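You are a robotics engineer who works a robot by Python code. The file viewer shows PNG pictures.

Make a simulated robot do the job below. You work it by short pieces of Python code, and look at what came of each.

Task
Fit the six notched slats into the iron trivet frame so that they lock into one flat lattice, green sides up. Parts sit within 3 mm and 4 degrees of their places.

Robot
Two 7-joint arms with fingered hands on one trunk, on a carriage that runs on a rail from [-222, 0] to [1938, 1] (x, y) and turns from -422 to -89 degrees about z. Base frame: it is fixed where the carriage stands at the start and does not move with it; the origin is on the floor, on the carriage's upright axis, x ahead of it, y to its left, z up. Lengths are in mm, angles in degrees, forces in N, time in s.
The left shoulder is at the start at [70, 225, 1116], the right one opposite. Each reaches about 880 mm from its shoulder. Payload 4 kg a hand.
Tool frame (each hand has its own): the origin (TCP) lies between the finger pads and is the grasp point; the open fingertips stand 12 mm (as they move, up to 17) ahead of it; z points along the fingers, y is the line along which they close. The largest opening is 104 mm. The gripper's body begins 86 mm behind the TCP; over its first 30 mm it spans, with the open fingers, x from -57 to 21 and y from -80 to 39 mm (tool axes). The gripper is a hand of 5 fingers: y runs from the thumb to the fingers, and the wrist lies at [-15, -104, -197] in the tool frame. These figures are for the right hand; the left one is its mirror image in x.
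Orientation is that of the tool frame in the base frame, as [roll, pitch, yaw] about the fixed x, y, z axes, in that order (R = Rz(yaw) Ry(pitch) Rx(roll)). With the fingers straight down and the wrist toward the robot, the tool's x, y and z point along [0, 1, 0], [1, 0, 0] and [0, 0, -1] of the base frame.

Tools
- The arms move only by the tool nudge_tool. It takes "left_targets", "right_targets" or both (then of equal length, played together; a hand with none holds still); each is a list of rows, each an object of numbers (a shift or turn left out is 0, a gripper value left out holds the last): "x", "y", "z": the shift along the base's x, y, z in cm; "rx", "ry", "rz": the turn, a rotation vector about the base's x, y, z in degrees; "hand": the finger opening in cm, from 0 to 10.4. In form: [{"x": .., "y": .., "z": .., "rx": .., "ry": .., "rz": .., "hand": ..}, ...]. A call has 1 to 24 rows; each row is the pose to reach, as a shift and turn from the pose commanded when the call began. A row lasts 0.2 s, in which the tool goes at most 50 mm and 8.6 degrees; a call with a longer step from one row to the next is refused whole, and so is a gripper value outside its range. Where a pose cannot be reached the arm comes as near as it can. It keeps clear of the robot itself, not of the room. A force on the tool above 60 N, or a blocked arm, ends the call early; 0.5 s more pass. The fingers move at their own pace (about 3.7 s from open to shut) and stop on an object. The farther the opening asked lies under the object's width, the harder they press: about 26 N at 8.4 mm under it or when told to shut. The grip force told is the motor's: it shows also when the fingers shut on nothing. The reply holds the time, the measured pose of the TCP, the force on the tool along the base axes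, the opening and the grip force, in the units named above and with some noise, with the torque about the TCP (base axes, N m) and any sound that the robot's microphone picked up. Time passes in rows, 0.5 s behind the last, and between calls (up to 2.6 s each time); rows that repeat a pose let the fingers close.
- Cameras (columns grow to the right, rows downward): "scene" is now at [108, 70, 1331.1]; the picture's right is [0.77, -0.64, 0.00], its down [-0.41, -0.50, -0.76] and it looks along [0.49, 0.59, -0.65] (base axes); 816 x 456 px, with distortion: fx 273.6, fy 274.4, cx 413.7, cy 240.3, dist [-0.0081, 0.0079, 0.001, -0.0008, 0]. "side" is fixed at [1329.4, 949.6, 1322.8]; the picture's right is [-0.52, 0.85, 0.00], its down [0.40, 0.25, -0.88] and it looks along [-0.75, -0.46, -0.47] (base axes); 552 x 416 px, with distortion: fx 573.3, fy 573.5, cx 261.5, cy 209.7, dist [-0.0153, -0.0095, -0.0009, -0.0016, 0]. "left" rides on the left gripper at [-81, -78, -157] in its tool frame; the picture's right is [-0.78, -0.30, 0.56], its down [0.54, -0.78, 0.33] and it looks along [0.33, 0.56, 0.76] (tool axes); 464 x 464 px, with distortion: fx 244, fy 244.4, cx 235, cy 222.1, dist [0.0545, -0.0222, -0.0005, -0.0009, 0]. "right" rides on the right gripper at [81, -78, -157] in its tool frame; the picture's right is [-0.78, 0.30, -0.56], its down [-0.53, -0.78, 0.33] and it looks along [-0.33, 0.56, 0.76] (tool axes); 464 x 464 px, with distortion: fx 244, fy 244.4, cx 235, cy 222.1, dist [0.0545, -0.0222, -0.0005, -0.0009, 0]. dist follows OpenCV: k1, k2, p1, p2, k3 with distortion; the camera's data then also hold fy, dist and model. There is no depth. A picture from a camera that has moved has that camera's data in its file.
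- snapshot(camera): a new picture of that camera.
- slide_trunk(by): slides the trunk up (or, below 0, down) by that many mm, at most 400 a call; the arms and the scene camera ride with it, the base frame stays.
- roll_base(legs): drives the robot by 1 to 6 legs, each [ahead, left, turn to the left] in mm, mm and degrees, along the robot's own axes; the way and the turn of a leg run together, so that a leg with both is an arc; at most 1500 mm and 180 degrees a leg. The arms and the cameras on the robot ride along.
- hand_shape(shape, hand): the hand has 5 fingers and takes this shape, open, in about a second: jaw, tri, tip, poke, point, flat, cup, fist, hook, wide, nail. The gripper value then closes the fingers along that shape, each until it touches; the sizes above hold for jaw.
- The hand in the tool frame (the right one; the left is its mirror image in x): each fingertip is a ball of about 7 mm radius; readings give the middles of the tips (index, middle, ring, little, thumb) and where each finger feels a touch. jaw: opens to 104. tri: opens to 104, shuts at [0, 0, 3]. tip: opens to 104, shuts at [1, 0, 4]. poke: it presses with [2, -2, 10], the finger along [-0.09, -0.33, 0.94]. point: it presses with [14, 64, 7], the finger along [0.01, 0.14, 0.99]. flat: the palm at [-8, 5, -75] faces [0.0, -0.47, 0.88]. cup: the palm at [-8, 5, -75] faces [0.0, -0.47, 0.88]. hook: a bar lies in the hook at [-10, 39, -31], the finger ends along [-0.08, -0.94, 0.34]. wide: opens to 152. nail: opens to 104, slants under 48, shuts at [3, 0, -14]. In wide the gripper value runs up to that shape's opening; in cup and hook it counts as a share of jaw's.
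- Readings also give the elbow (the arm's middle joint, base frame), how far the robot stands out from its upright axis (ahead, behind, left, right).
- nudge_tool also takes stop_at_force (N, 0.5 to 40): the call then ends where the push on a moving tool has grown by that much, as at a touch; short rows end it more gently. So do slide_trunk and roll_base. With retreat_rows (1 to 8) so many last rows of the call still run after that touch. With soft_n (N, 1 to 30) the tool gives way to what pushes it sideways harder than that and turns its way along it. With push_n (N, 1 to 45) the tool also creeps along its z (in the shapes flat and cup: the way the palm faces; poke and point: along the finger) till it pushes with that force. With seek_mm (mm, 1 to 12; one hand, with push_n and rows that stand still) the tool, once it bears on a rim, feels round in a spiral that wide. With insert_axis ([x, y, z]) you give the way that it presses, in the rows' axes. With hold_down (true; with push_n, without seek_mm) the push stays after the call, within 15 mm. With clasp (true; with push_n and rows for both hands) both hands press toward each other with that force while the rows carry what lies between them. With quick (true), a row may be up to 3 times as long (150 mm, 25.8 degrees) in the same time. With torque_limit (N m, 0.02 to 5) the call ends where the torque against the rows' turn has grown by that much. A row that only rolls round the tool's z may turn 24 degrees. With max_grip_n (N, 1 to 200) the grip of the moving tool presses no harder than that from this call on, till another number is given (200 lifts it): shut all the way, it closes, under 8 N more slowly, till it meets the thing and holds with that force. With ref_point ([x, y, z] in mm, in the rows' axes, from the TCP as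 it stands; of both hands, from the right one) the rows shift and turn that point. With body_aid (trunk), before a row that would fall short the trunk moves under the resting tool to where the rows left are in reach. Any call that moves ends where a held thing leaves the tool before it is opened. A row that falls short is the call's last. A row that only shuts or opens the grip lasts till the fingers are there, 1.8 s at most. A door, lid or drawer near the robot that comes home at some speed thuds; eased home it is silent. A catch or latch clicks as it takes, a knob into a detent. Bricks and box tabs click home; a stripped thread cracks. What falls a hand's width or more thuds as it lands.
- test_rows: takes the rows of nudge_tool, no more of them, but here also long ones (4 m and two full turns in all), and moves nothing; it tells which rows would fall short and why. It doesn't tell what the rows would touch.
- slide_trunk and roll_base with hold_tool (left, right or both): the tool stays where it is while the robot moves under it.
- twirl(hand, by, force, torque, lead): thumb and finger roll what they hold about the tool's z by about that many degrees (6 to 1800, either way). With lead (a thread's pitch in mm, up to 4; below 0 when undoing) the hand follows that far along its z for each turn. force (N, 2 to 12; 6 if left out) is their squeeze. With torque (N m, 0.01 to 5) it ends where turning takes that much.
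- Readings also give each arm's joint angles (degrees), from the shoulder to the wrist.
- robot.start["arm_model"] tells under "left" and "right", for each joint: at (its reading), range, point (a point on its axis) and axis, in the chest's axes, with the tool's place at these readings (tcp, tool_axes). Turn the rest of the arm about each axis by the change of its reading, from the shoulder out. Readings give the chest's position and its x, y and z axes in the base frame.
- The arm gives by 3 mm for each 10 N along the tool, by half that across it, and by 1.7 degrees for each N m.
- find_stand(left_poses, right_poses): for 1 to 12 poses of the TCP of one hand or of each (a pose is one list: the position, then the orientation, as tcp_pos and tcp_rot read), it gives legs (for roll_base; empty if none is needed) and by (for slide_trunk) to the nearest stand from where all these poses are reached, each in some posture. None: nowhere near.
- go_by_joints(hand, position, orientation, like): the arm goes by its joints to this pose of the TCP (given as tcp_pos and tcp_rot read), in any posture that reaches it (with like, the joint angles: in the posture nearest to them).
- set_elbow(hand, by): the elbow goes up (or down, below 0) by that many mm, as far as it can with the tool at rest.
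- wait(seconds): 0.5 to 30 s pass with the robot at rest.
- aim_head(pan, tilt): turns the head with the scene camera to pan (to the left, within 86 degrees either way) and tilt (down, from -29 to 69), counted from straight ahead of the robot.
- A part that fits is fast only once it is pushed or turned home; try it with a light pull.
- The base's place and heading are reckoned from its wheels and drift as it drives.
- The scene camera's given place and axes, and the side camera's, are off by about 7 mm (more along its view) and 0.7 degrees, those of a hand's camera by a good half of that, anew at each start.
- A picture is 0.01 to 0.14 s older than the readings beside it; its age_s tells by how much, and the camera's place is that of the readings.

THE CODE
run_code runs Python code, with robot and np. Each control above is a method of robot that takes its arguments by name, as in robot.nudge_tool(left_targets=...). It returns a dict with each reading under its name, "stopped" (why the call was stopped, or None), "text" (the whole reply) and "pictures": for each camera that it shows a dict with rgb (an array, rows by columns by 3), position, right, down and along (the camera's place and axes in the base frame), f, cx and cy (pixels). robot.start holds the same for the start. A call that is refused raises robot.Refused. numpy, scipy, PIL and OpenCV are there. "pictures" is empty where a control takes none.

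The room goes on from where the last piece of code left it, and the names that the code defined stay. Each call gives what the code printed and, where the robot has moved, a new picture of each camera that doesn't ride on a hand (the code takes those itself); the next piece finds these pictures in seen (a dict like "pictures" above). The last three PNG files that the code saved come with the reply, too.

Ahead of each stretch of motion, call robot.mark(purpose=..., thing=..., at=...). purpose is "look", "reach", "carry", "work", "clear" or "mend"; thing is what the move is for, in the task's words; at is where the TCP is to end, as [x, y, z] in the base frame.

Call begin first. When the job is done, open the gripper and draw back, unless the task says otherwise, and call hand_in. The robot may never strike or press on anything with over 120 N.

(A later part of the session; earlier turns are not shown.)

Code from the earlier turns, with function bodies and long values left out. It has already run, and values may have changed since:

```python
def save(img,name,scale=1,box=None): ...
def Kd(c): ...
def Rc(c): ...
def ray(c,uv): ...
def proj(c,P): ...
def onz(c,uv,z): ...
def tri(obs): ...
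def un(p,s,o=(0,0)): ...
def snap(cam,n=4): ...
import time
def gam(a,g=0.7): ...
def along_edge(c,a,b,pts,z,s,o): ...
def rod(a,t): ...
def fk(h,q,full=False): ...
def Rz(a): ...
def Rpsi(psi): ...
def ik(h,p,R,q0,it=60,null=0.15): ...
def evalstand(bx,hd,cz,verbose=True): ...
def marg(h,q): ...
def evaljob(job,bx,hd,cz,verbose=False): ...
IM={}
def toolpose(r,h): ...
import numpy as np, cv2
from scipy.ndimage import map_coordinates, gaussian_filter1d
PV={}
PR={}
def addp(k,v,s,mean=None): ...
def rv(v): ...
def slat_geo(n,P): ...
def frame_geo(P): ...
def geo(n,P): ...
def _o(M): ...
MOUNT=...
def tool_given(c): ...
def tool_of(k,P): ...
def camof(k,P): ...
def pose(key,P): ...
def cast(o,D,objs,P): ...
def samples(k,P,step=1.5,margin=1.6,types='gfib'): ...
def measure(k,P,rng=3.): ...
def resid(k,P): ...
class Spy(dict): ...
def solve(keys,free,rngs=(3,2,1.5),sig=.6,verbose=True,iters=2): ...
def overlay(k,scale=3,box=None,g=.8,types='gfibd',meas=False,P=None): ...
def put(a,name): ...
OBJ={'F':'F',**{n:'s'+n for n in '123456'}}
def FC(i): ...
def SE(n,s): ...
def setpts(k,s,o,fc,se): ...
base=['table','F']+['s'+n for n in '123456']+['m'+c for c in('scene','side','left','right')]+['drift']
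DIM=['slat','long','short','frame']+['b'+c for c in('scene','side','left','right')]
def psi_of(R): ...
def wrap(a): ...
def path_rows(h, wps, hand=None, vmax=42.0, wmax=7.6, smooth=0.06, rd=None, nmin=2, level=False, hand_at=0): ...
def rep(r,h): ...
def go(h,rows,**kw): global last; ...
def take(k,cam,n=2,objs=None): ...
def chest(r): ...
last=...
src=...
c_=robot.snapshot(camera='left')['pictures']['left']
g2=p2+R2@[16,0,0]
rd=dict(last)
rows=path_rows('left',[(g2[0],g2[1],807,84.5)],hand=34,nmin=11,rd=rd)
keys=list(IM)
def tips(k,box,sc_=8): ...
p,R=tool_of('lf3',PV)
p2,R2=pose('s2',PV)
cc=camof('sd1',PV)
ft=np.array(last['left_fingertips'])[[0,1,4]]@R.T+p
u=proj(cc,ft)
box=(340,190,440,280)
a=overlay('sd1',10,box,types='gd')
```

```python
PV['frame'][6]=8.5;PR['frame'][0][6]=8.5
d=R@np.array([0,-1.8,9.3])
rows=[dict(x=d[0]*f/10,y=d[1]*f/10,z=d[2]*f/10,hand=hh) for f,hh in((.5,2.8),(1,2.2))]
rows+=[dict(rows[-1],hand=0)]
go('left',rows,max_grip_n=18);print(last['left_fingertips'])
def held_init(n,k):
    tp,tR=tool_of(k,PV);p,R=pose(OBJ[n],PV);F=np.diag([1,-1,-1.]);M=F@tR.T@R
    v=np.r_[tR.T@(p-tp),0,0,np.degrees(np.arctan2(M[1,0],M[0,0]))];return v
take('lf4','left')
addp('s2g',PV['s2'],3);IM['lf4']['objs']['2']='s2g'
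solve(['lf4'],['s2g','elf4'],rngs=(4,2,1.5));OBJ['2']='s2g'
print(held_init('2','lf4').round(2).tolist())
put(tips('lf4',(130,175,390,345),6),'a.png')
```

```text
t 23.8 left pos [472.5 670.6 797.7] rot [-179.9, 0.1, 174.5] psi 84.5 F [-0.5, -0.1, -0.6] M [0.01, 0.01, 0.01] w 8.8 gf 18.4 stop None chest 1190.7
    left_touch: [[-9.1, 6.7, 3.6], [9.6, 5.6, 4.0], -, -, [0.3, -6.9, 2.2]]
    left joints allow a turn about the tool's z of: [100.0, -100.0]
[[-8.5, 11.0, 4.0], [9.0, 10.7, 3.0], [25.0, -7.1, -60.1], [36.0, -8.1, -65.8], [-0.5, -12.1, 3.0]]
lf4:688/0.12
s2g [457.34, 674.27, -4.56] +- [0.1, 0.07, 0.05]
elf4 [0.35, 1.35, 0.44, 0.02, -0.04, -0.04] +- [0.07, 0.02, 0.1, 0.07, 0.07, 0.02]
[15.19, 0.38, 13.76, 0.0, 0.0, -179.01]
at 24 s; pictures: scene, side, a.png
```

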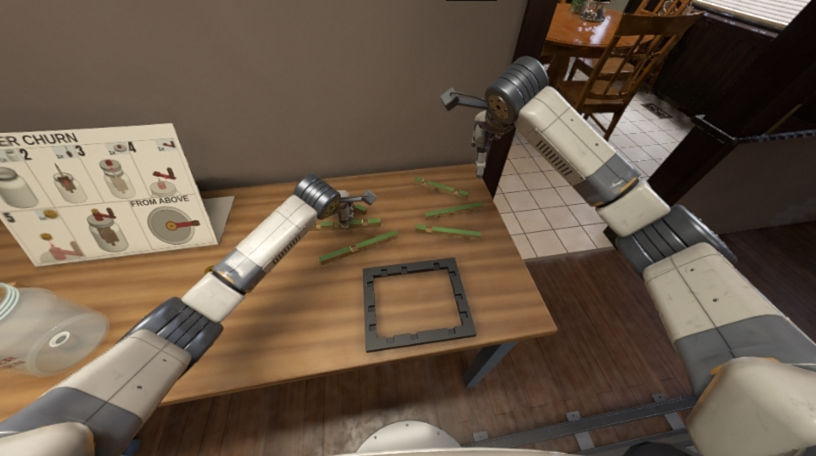

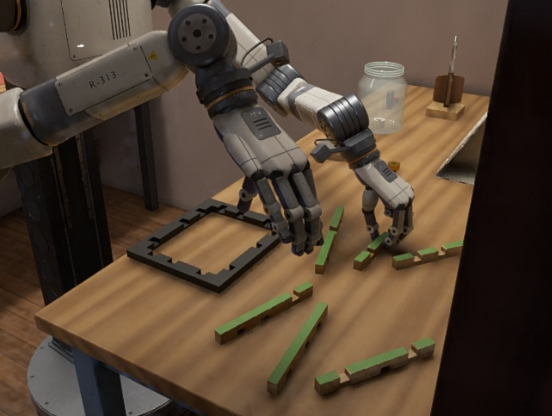

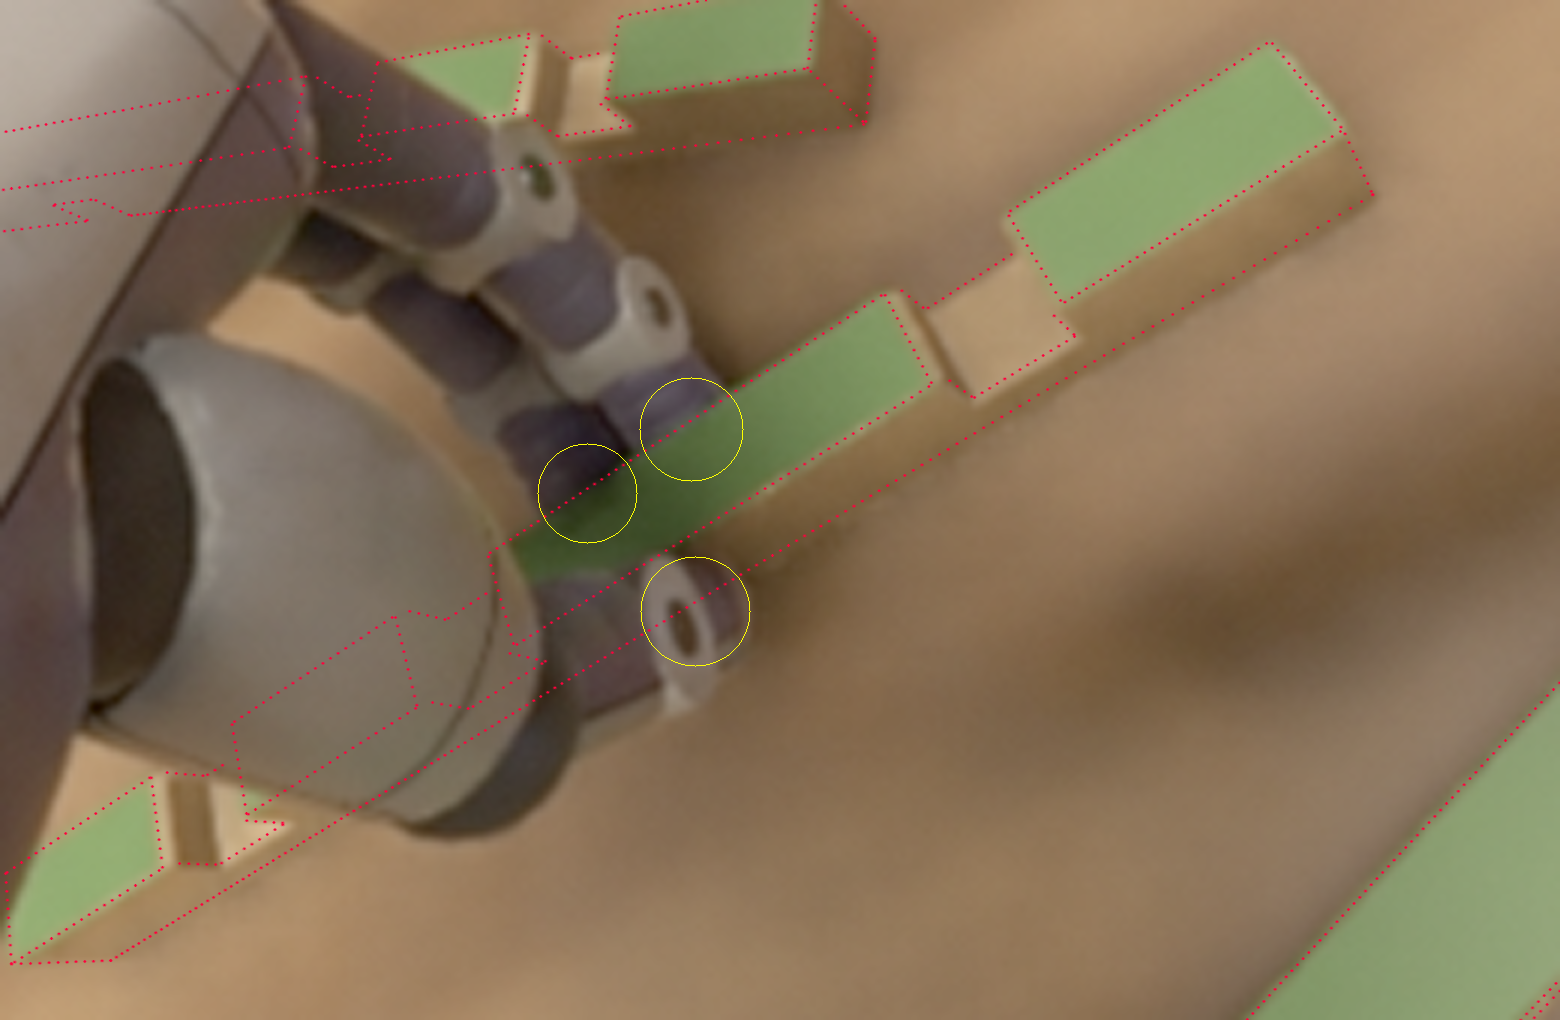

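```python
open('mot.py','a').write('''
def place_of(n):
    a=PV['long'][1:];b=PV['short'][1:]
    return {'3':(0,b[0],0),'2':(0,b[1],0),'1':(0,b[2],0),'4':(a[0],0,90),'5':(a[1],0,90),'6':(a[2],0,90)}[n]
def tool_target(n,v,zb):
    # tool pose (level) that puts the held slat's bottom zb over the table at its place
    x,y,a=place_of(n);fp,fR=pose('F',PV);ps=fp+fR@[x,y,zb];yaw=PV['F'][2]+a
    psi=wrap(yaw-v[5]-90);return np.r_[ps-Rpsi(psi)@v[:3],psi]
def err(n,key):
    p,R=pose(key,PV);fp,fR=pose('F',PV);x,y,a=place_of(n);q=fR.T@(p-fp);M=rv([0,0,-a])@fR.T@R
    yaw=np.degrees(np.arctan2(M[1,0],M[0,0]));pit=np.degrees(np.arcsin(M[2,0]));rol=np.degrees(np.arcsin(M[2,1]))
    L=(PV['long'] if n in '123' else PV['short'])[0]
    ends=[fR.T@(p+R@[s*L/2,0,0]-fp)-np.array([x,y,0])-rv([0,0,a])@[s*L/2,0,0] for s in(-1,1)]
    print('slat',n,'off',np.round(q-[x,y,0],2).tolist(),'yaw %.2f rise %.2f roll %.2f'%(yaw,pit,rol),'ends',np.round(ends,2).tolist())
    return q-[x,y,0],yaw,pit,rol
''')
src=open('mot.py').read().replace("[.5,.5,.5,.1,.1,.1]","[.8,.8,.8,.12,.12,.12]");open('mot.py','w').write(src);exec(src)
for k in IM:
    if IM[k]['cam'] in MOUNT: PR['e'+k][1][:]=[.8,.8,.8,.12,.12,.12]
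v=held_init('2','lf4');addp('h2',v,[1,1,.5,2,.5,1])
T=tool_target('2',v,23);print(T)
p,R=toolpose(last,'left')
rows=path_rows('left',[(p[0],p[1]-3,862,84.5),(T[0],T[1]+3,862,T[3]),T],vmax=36,smooth=.05)
print(len(rows),robot.test_rows(left_targets=rows)['text'])
print(np.array([[r_['x'],r_['y'],r_['z']] for r_ in rows]).T*10)
```

```text
[638.8 400.6 818.9  87.8]
13 every row is in reach
left fingertips at the last pose, as now bent (base frame): [[649.0, 412.0, 815.0], [631.0, 413.0, 815.0], [614.0, 395.0, 879.0], [603.0, 395.0, 885.0], [639.0, 389.0, 816.0]]
[[   0.     1.6   15.9   34.3   52.7   71.1   89.5  107.9  126.3  144.7  161.9  166.   166.3]
 [  -0.8   -4.7  -28.2  -57.4  -86.6 -115.8 -145.  -174.2 -203.4 -232.6 -260.5 -268.6 -270. ]
 [  15.7   46.7   63.5   64.3   64.3   64.3   64.3   64.3   64.3   64.1   55.9   33.4   21.2]]
at 24 s; pictures: scene, side
```

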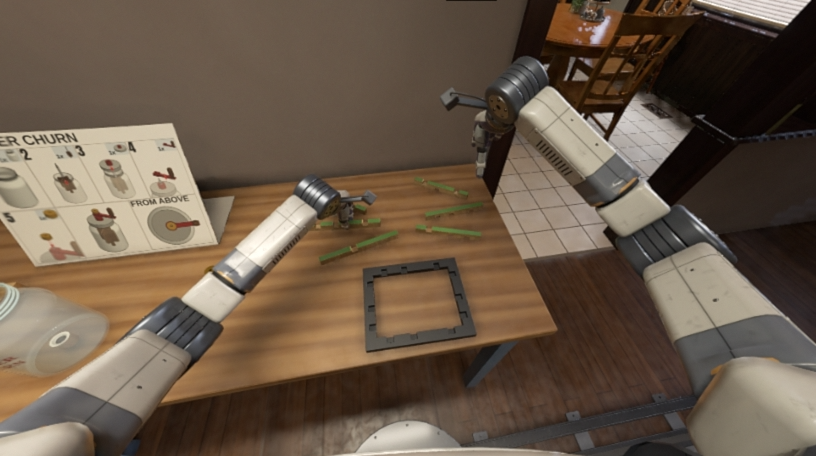

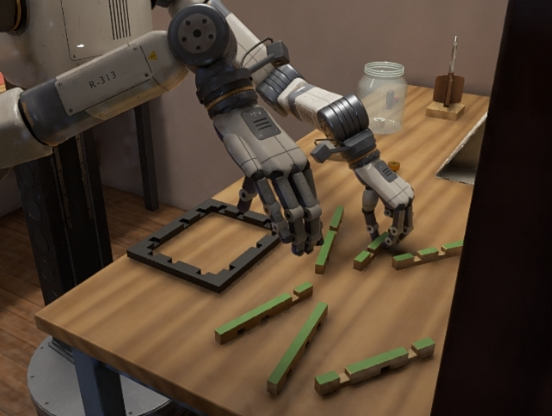

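```python
robot.mark(purpose="carry",thing="long slat with three top notches",at=[T[0],T[1],805])
rows=path_rows('left',[(p[0],p[1]-3,858,84.5),(T[0],T[1]+3,858,T[3]),T],vmax=32,smooth=.05)
go('left',rows);print(last['left_joint angles'],last['left_elbow'])
OBJ['2']=('h2','lf5')
take('lf5','left',3);take('sc5','scene',3);take('sd5','side',3)
put(overlay('lf5',3),'a.png')
```

```text
t 27.2 left pos [640.2 400.8 819.8] rot [179.9, 0.2, 177.8] psi 87.8 F [-0.5, -0.5, 1.4] M [-0.01, -0.01, -0.02] w 8.7 gf 18.0 stop None chest 1190.7
    left_touch: [[-8.1, 6.9, 3.3], [8.8, 5.6, 3.7], -, -, [0.0, -7.7, 2.9]]
    left joints allow a turn about the tool's z of: [260.0, -20.0]
[28.9, 7.3, -68.1, 113.6, -6.0, -106.2, 70.5] [323.5, 270.1, 899.3]
at 27 s; pictures: scene, side, a.png
```

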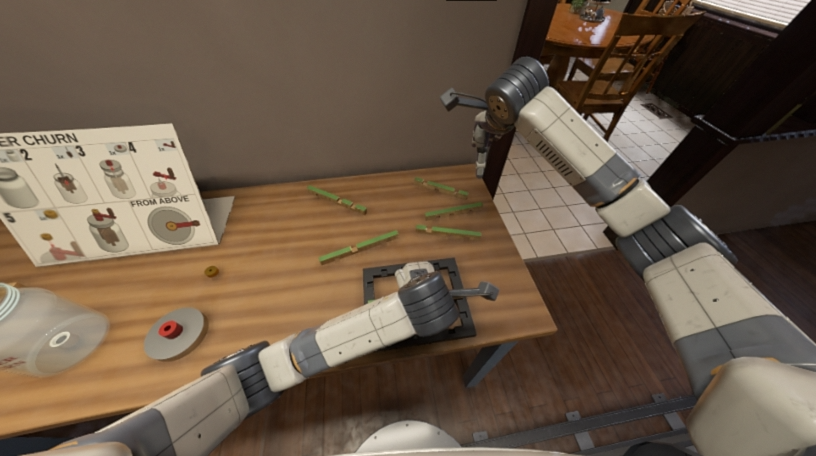

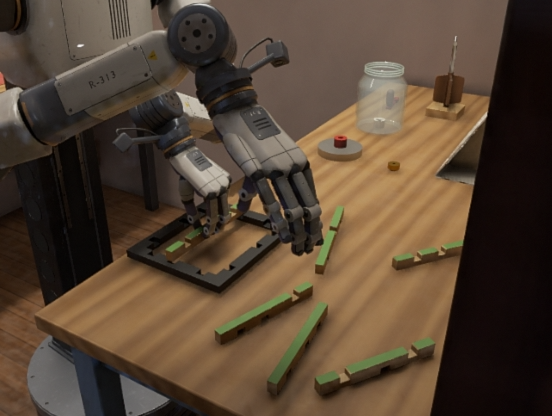

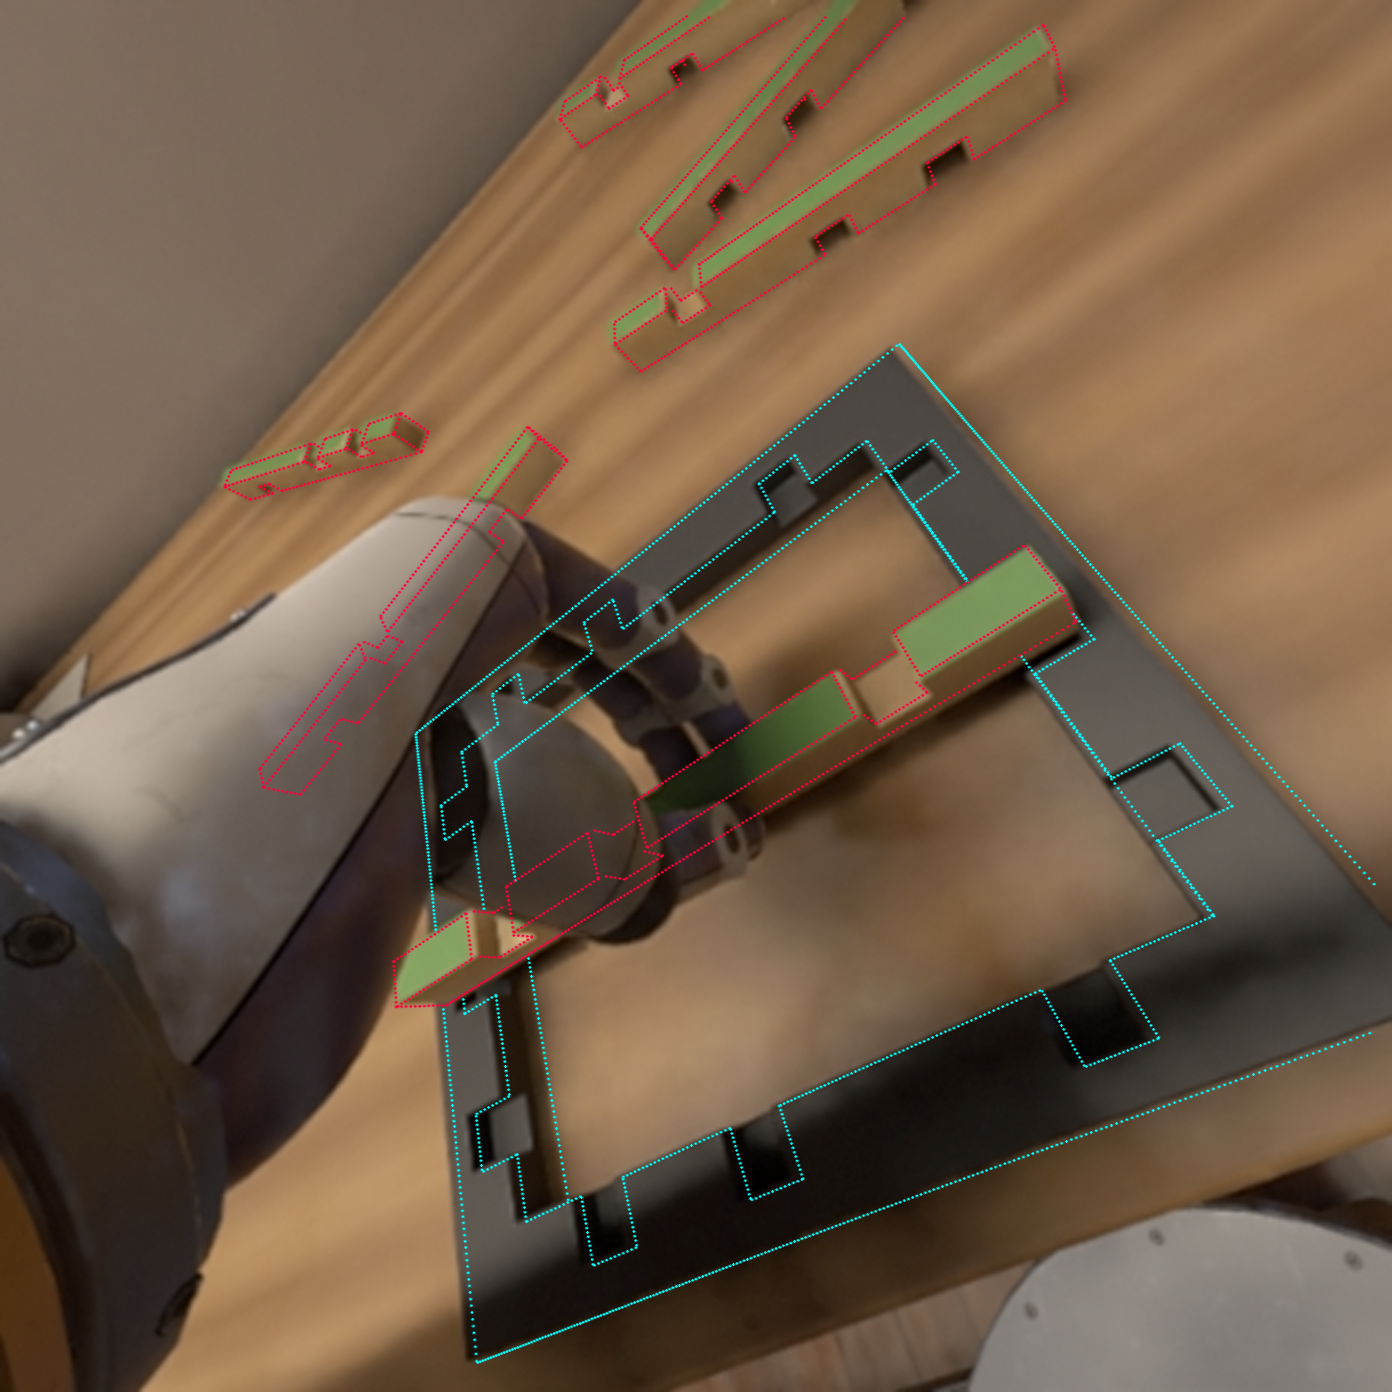

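```python
def polymask(poly,s=3,shape=(464,464),dil=3):
    m=np.zeros(shape,np.uint8)
    for p_ in poly: cv2.fillPoly(m,[np.round(np.array(p_)/s).astype(np.int32)],1)
    return cv2.dilate(m,np.ones((2*dil+1,2*dil+1),np.uint8))>0
ML=polymask([[(0,760),(230,615),(420,490),(500,497),(660,585),(735,670),(755,725),(650,790),(662,820),(735,810),(770,835),(765,865),(680,905),(660,935),(600,945),(440,885),(418,900),(378,1010),(330,1100),(230,1195),(215,1290),(150,1392),(0,1392)]],dil=2)
IM['lf5']['mask']=ML;IM['lf4']['mask']=ML
IM['sd5']['mask']=polymask([[(205,130),(290,100),(330,250),(295,262),(270,232),(238,215),(235,180)],[(178,170),(232,180),(226,230),(212,236),(200,228),(186,226)]],1,(416,552),2)
IM['sc5']['mask']=polymask([[(270,345),(395,290),(395,268),(425,258),(452,288),(498,280),(498,302),(460,300),(458,328),(300,385)]],1,(456,816),2)
keys=list(IM)
t=time.time()
solve(keys,base+DIM+['e'+k for k in keys]+['s2g','h2'],rngs=(4,2.5,1.5,1.5),verbose=['table','F','mleft','slat','long','short','frame','elf4','elf5','h2','bleft','bside','bright'])
print(time.time()-t,held_init.__name__)
err('2',OBJ['2'])
put(np.vstack([overlay('lf5',10,(270,140,420,290),g=.5)]),'a.png')
put(overlay('lf5',9,(120,290,280,440),g=.5),'b.png')
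put(overlay('sd5',9,(120,190,300,300),g=.5),'c.png')
```

```text
sd0:965/0.09 sc0:390/0.22 lf0:514/0.09 rt0:99/0.10 sc1:642/0.11 lf1:343/0.09 rt1:799/0.09 rt2:579/0.10 lf2:800/0.11 lf3:697/0.11 lf4:654/0.10 lf5:1550/0.13 sc5:463/0.10 sd5:745/0.11
table [782.28, 0.01, -0.0] +- [0.64, 0.04, 0.04]
F [622.97, 410.83, -1.26] +- [0.83, 0.85, 0.09]
mleft [-1.5, 2.61, -0.18, 0.26, -0.14, -0.03] +- [0.75, 0.76, 0.73, 0.08, 0.07, 0.08]
slat [13.62, 17.98, 17.24, 14.0] +- [0.04, 0.3, 0.06, 0.5]
long [216.02, -66.16, -16.09, 66.0] +- [0.35, 0.14, 0.09, 0.13]
short [179.75, -52.93, -8.8, 52.98] +- [0.34, 0.12, 0.25, 0.15]
frame [236.39, 200.49, 24.22, 16.74, 14.74, 14.4, 8.5] +- [0.38, 0.33, 0.09, 0.32, 0.16, 0.12, 1.0]
bside [0.11, -0.17, 0.08] +- [0.02, 0.06, 0.05]
bleft [0.05, -0.15, 0.0] +- [0.02, 0.06, 0.06]
bright [0.05, 0.11, -0.16] +- [0.02, 0.06, 0.1]
elf4 [-0.03, 0.88, 0.74, 0.03, -0.07, -0.05] +- [0.4, 0.4, 0.39, 0.09, 0.09, 0.06]
elf5 [1.14, -0.55, -0.95, -0.03, -0.07, 0.04] +- [0.52, 0.51, 0.42, 0.07, 0.06, 0.06]
h2 [14.91, 0.27, 13.74, 0.58, -0.17, -179.48] +- [0.74, 0.76, 0.49, 0.63, 0.12, 0.12]
10.782059669494629 held_init
slat 2 off [1.67, 1.1, 22.86] yaw -0.45 rise 0.35 roll 0.76 ends [[1.67, 1.94, 22.2], [1.66, 0.26, 23.53]]
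at 27 s; pictures: a.png, b.png, c.png
```

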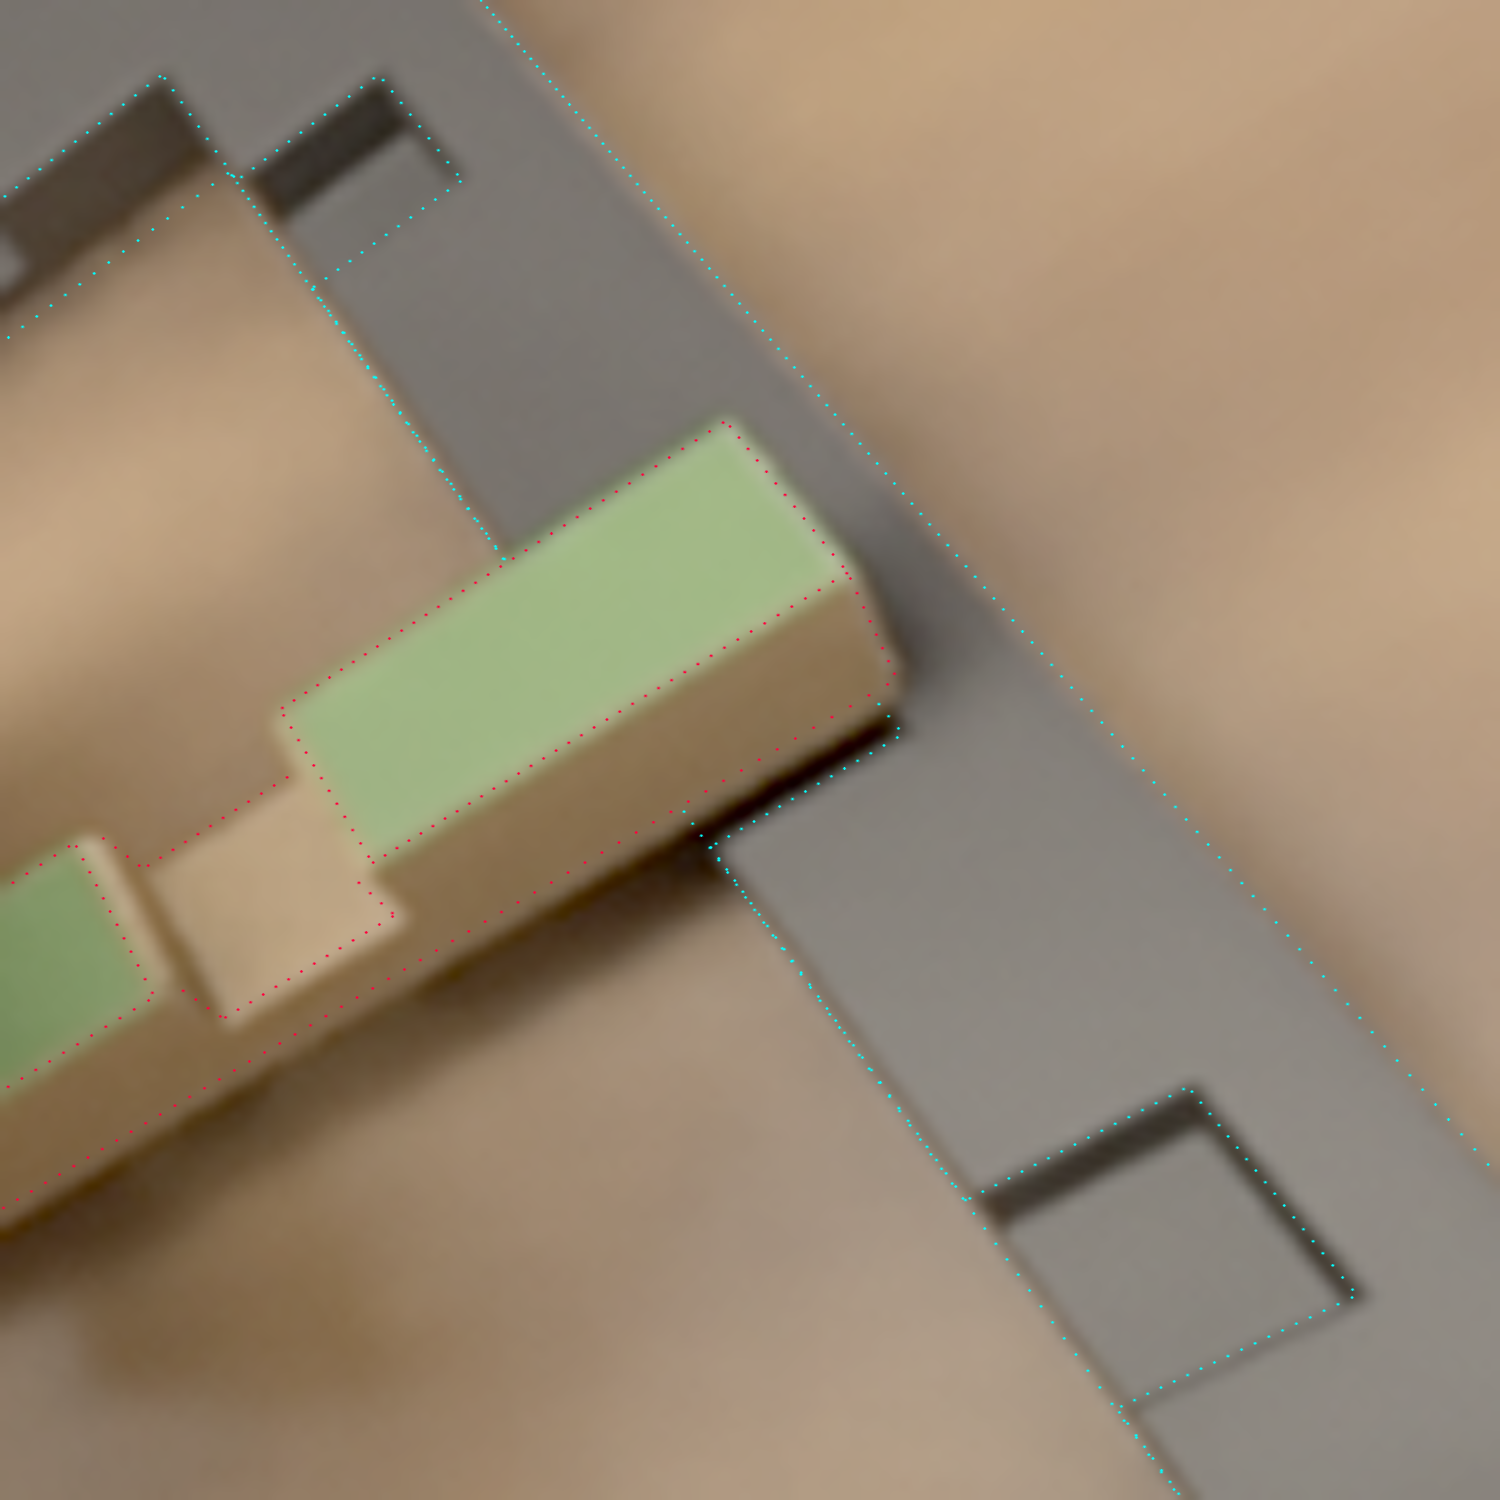

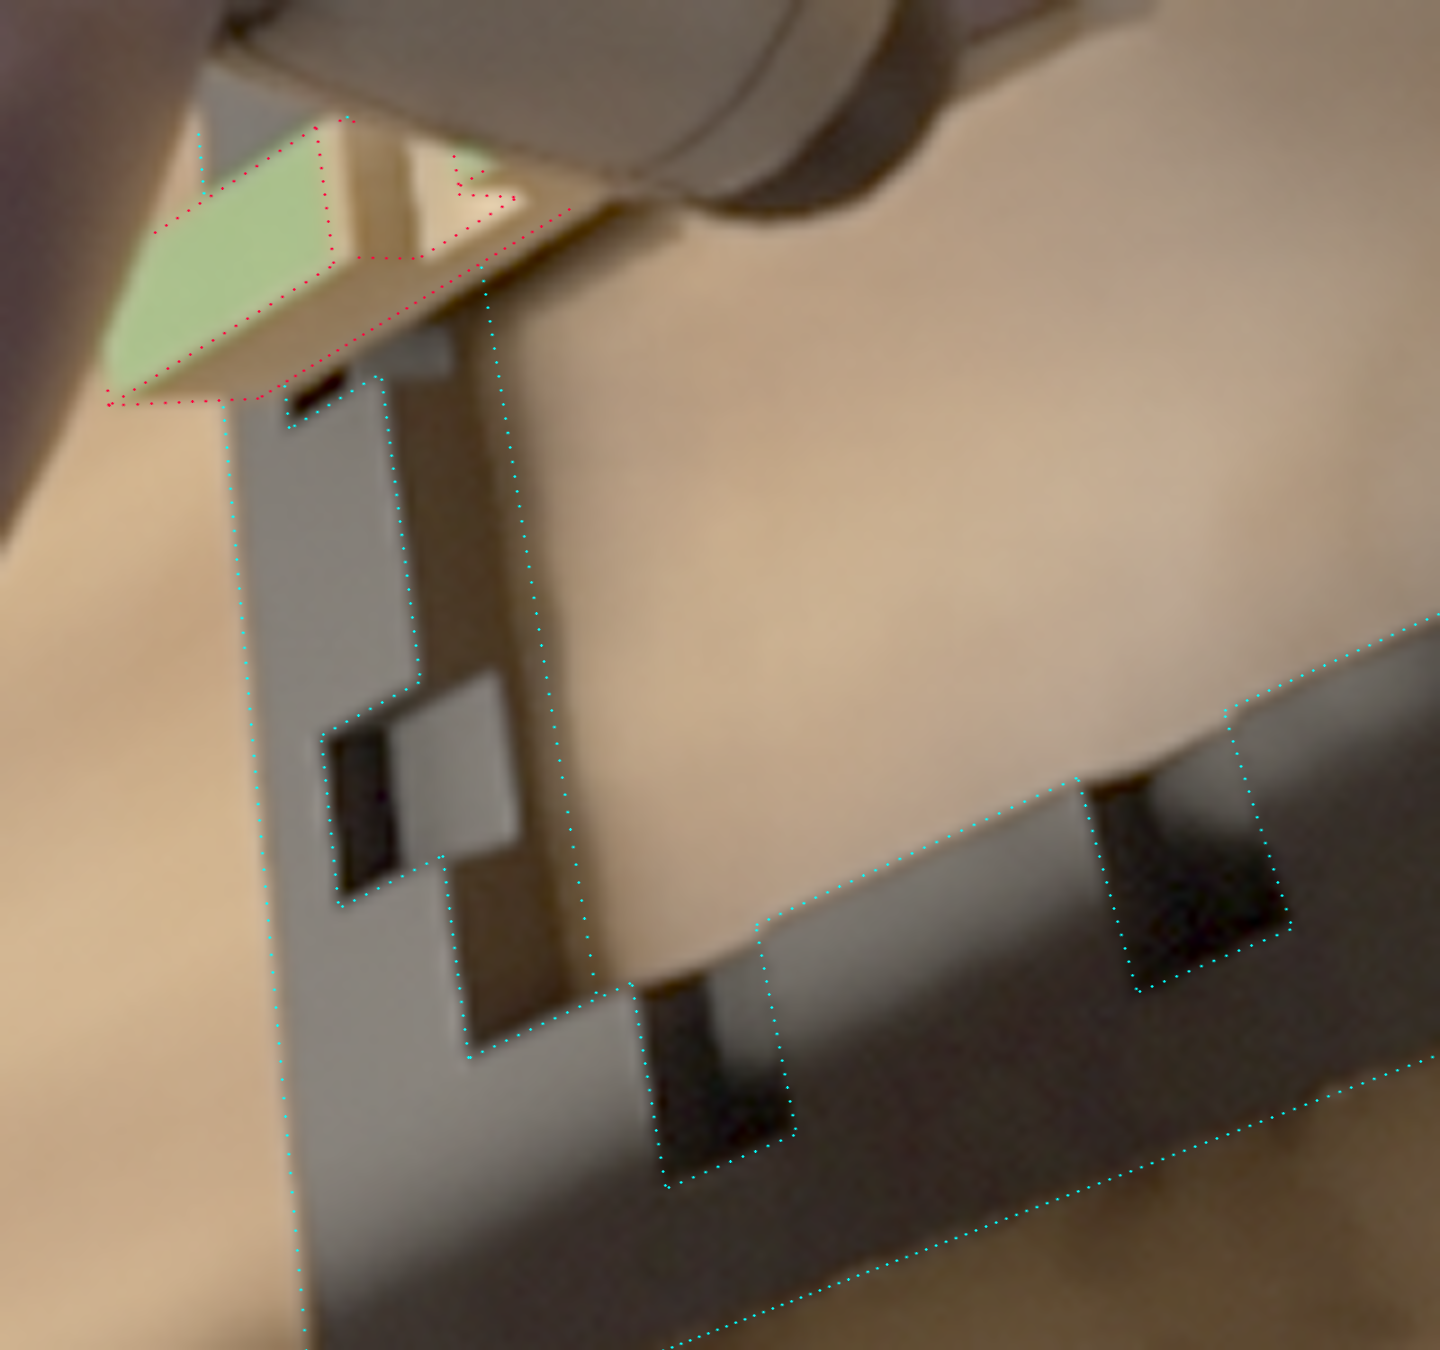

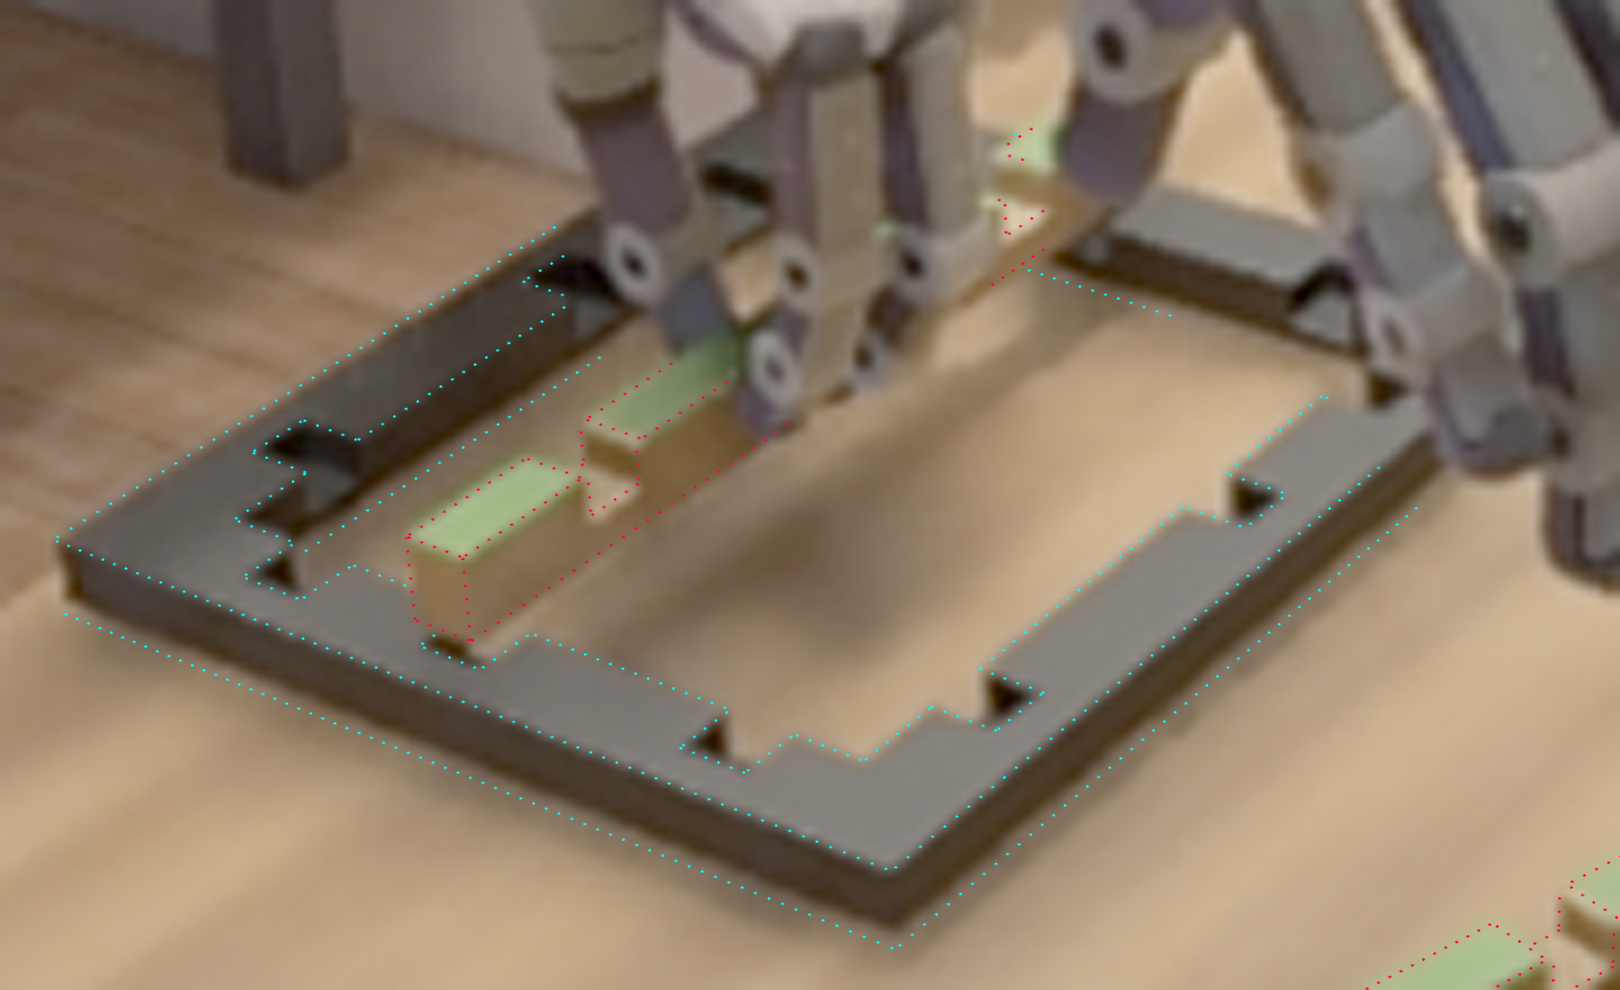

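```python
def crop(k,box,s,g=.6): return cv2.resize(np.ascontiguousarray(gam(IM[k]['img'],g)[box[1]:box[3],box[0]:box[2]]),None,fx=s,fy=s,interpolation=cv2.INTER_CUBIC)
put(np.vstack([np.hstack([crop(k,(265,175,375,265),9),crop(k,(120,275,200,365),9)]) for k in('lf4','lf5')]),'a.png')
put(np.vstack([overlay('lf5',9,(190,0,370,130),g=.7,types=''),overlay('sd5',18,(155,225,245,270),g=.7,types='')]),'b.png')
def zprof(k,n,x,side=-1,zs=np.arange(-6,21,1.)):
    c=camof(k,PV);p,R=pose(IM[k]['objs'][n],PV);out=[]
    for z in zs:
        X=np.array([[xx,side*PV['slat'][0]/2,z] for xx in np.linspace(x-6,x+6,9)])@R.T+p;u=proj(c,X)
        out.append(map_coordinates(IM[k]['img'][...,0],[u[:,1],u[:,0]],order=1).mean())
    print(k,n,x,np.round(out).astype(int))
print(np.arange(-6,21))
zprof('lf3','2',90);zprof('lf4','2',90);zprof('lf5','2',90);zprof('lf5','2',40);zprof('lf5','2',-85);zprof('lf5','4',20,1);zprof('lf5','4',-53,1);zprof('lf5','4',-75,1);zprof('sd5','2',90,1);zprof('sd0','6',30,1);zprof('sd0','6',-9,1)
```

```text
[-6 -5 -4 -3 -2 -1  0  1  2  3  4  5  6  7  8  9 10 11 12 13 14 15 16 17 18 19 20]
lf3 2 90 [115 114 111 107 101  95  93  92  93  94  94  96  97  98  99 101 101 102 103 104 104 105 107 109 110 108 104]
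lf4 2 90 [112 110 107 101  96  93  92  93  94  96  97  99 100 101 103 104 105 107 109 110 111 111 112 114 113 108 102]
lf5 2 90 [  9  15  27  41  54  63  67  68  69  69  70  70  71  72  73  73  74  75  76  76  76  77  81  92 103 108 108]
lf5 2 40 [23 25 30 38 47 53 57 58 59 59 59 60 60 59 59 59 59 59 60 60 59 59 60 62 61 56 50]
lf5 2 -85 [ 19  27  38  52  65  74  80  83  84  84  84  84  83  83  83  83  83  83  83  82  81  83  90 102 114 121 123]
lf5 4 20 [124 122 119 114 108 105 105 106 106 107 107 108 109 110 110 111 112 112 113 115 116 115 115 116 115 110 104]
lf5 4 -53 [101  97  93  89  84  76  66  54  43  34  29  25  24  35  65  97 111 112 111 111 110 109 106 106 109 105 100]
lf5 4 -75 [102 100  97  95  93  96  99 101 103 105 107 108 109 110 111 111 112 112 112 112 111 109 106 106 107 102  96]
sd5 2 90 [ 90  93  95  93  86  77  69  65  63  63  64  65  66  68  69  70  71  71  71  70  68  68  72  81  93 102 105]
sd0 6 30 [ 37  34  31  30  35  41  46  49  51  53  55  58  61  64  66  68  69  70  71  70  68  66  67  76  91 103 107]
sd0 6 -9 [ 35  30  26  22  19  16  14  12  11  11  11  12  15  24  39  55  65  68  70  69  68  67  68  77  93 104 106]
at 27 s; pictures: a.png, b.png
```

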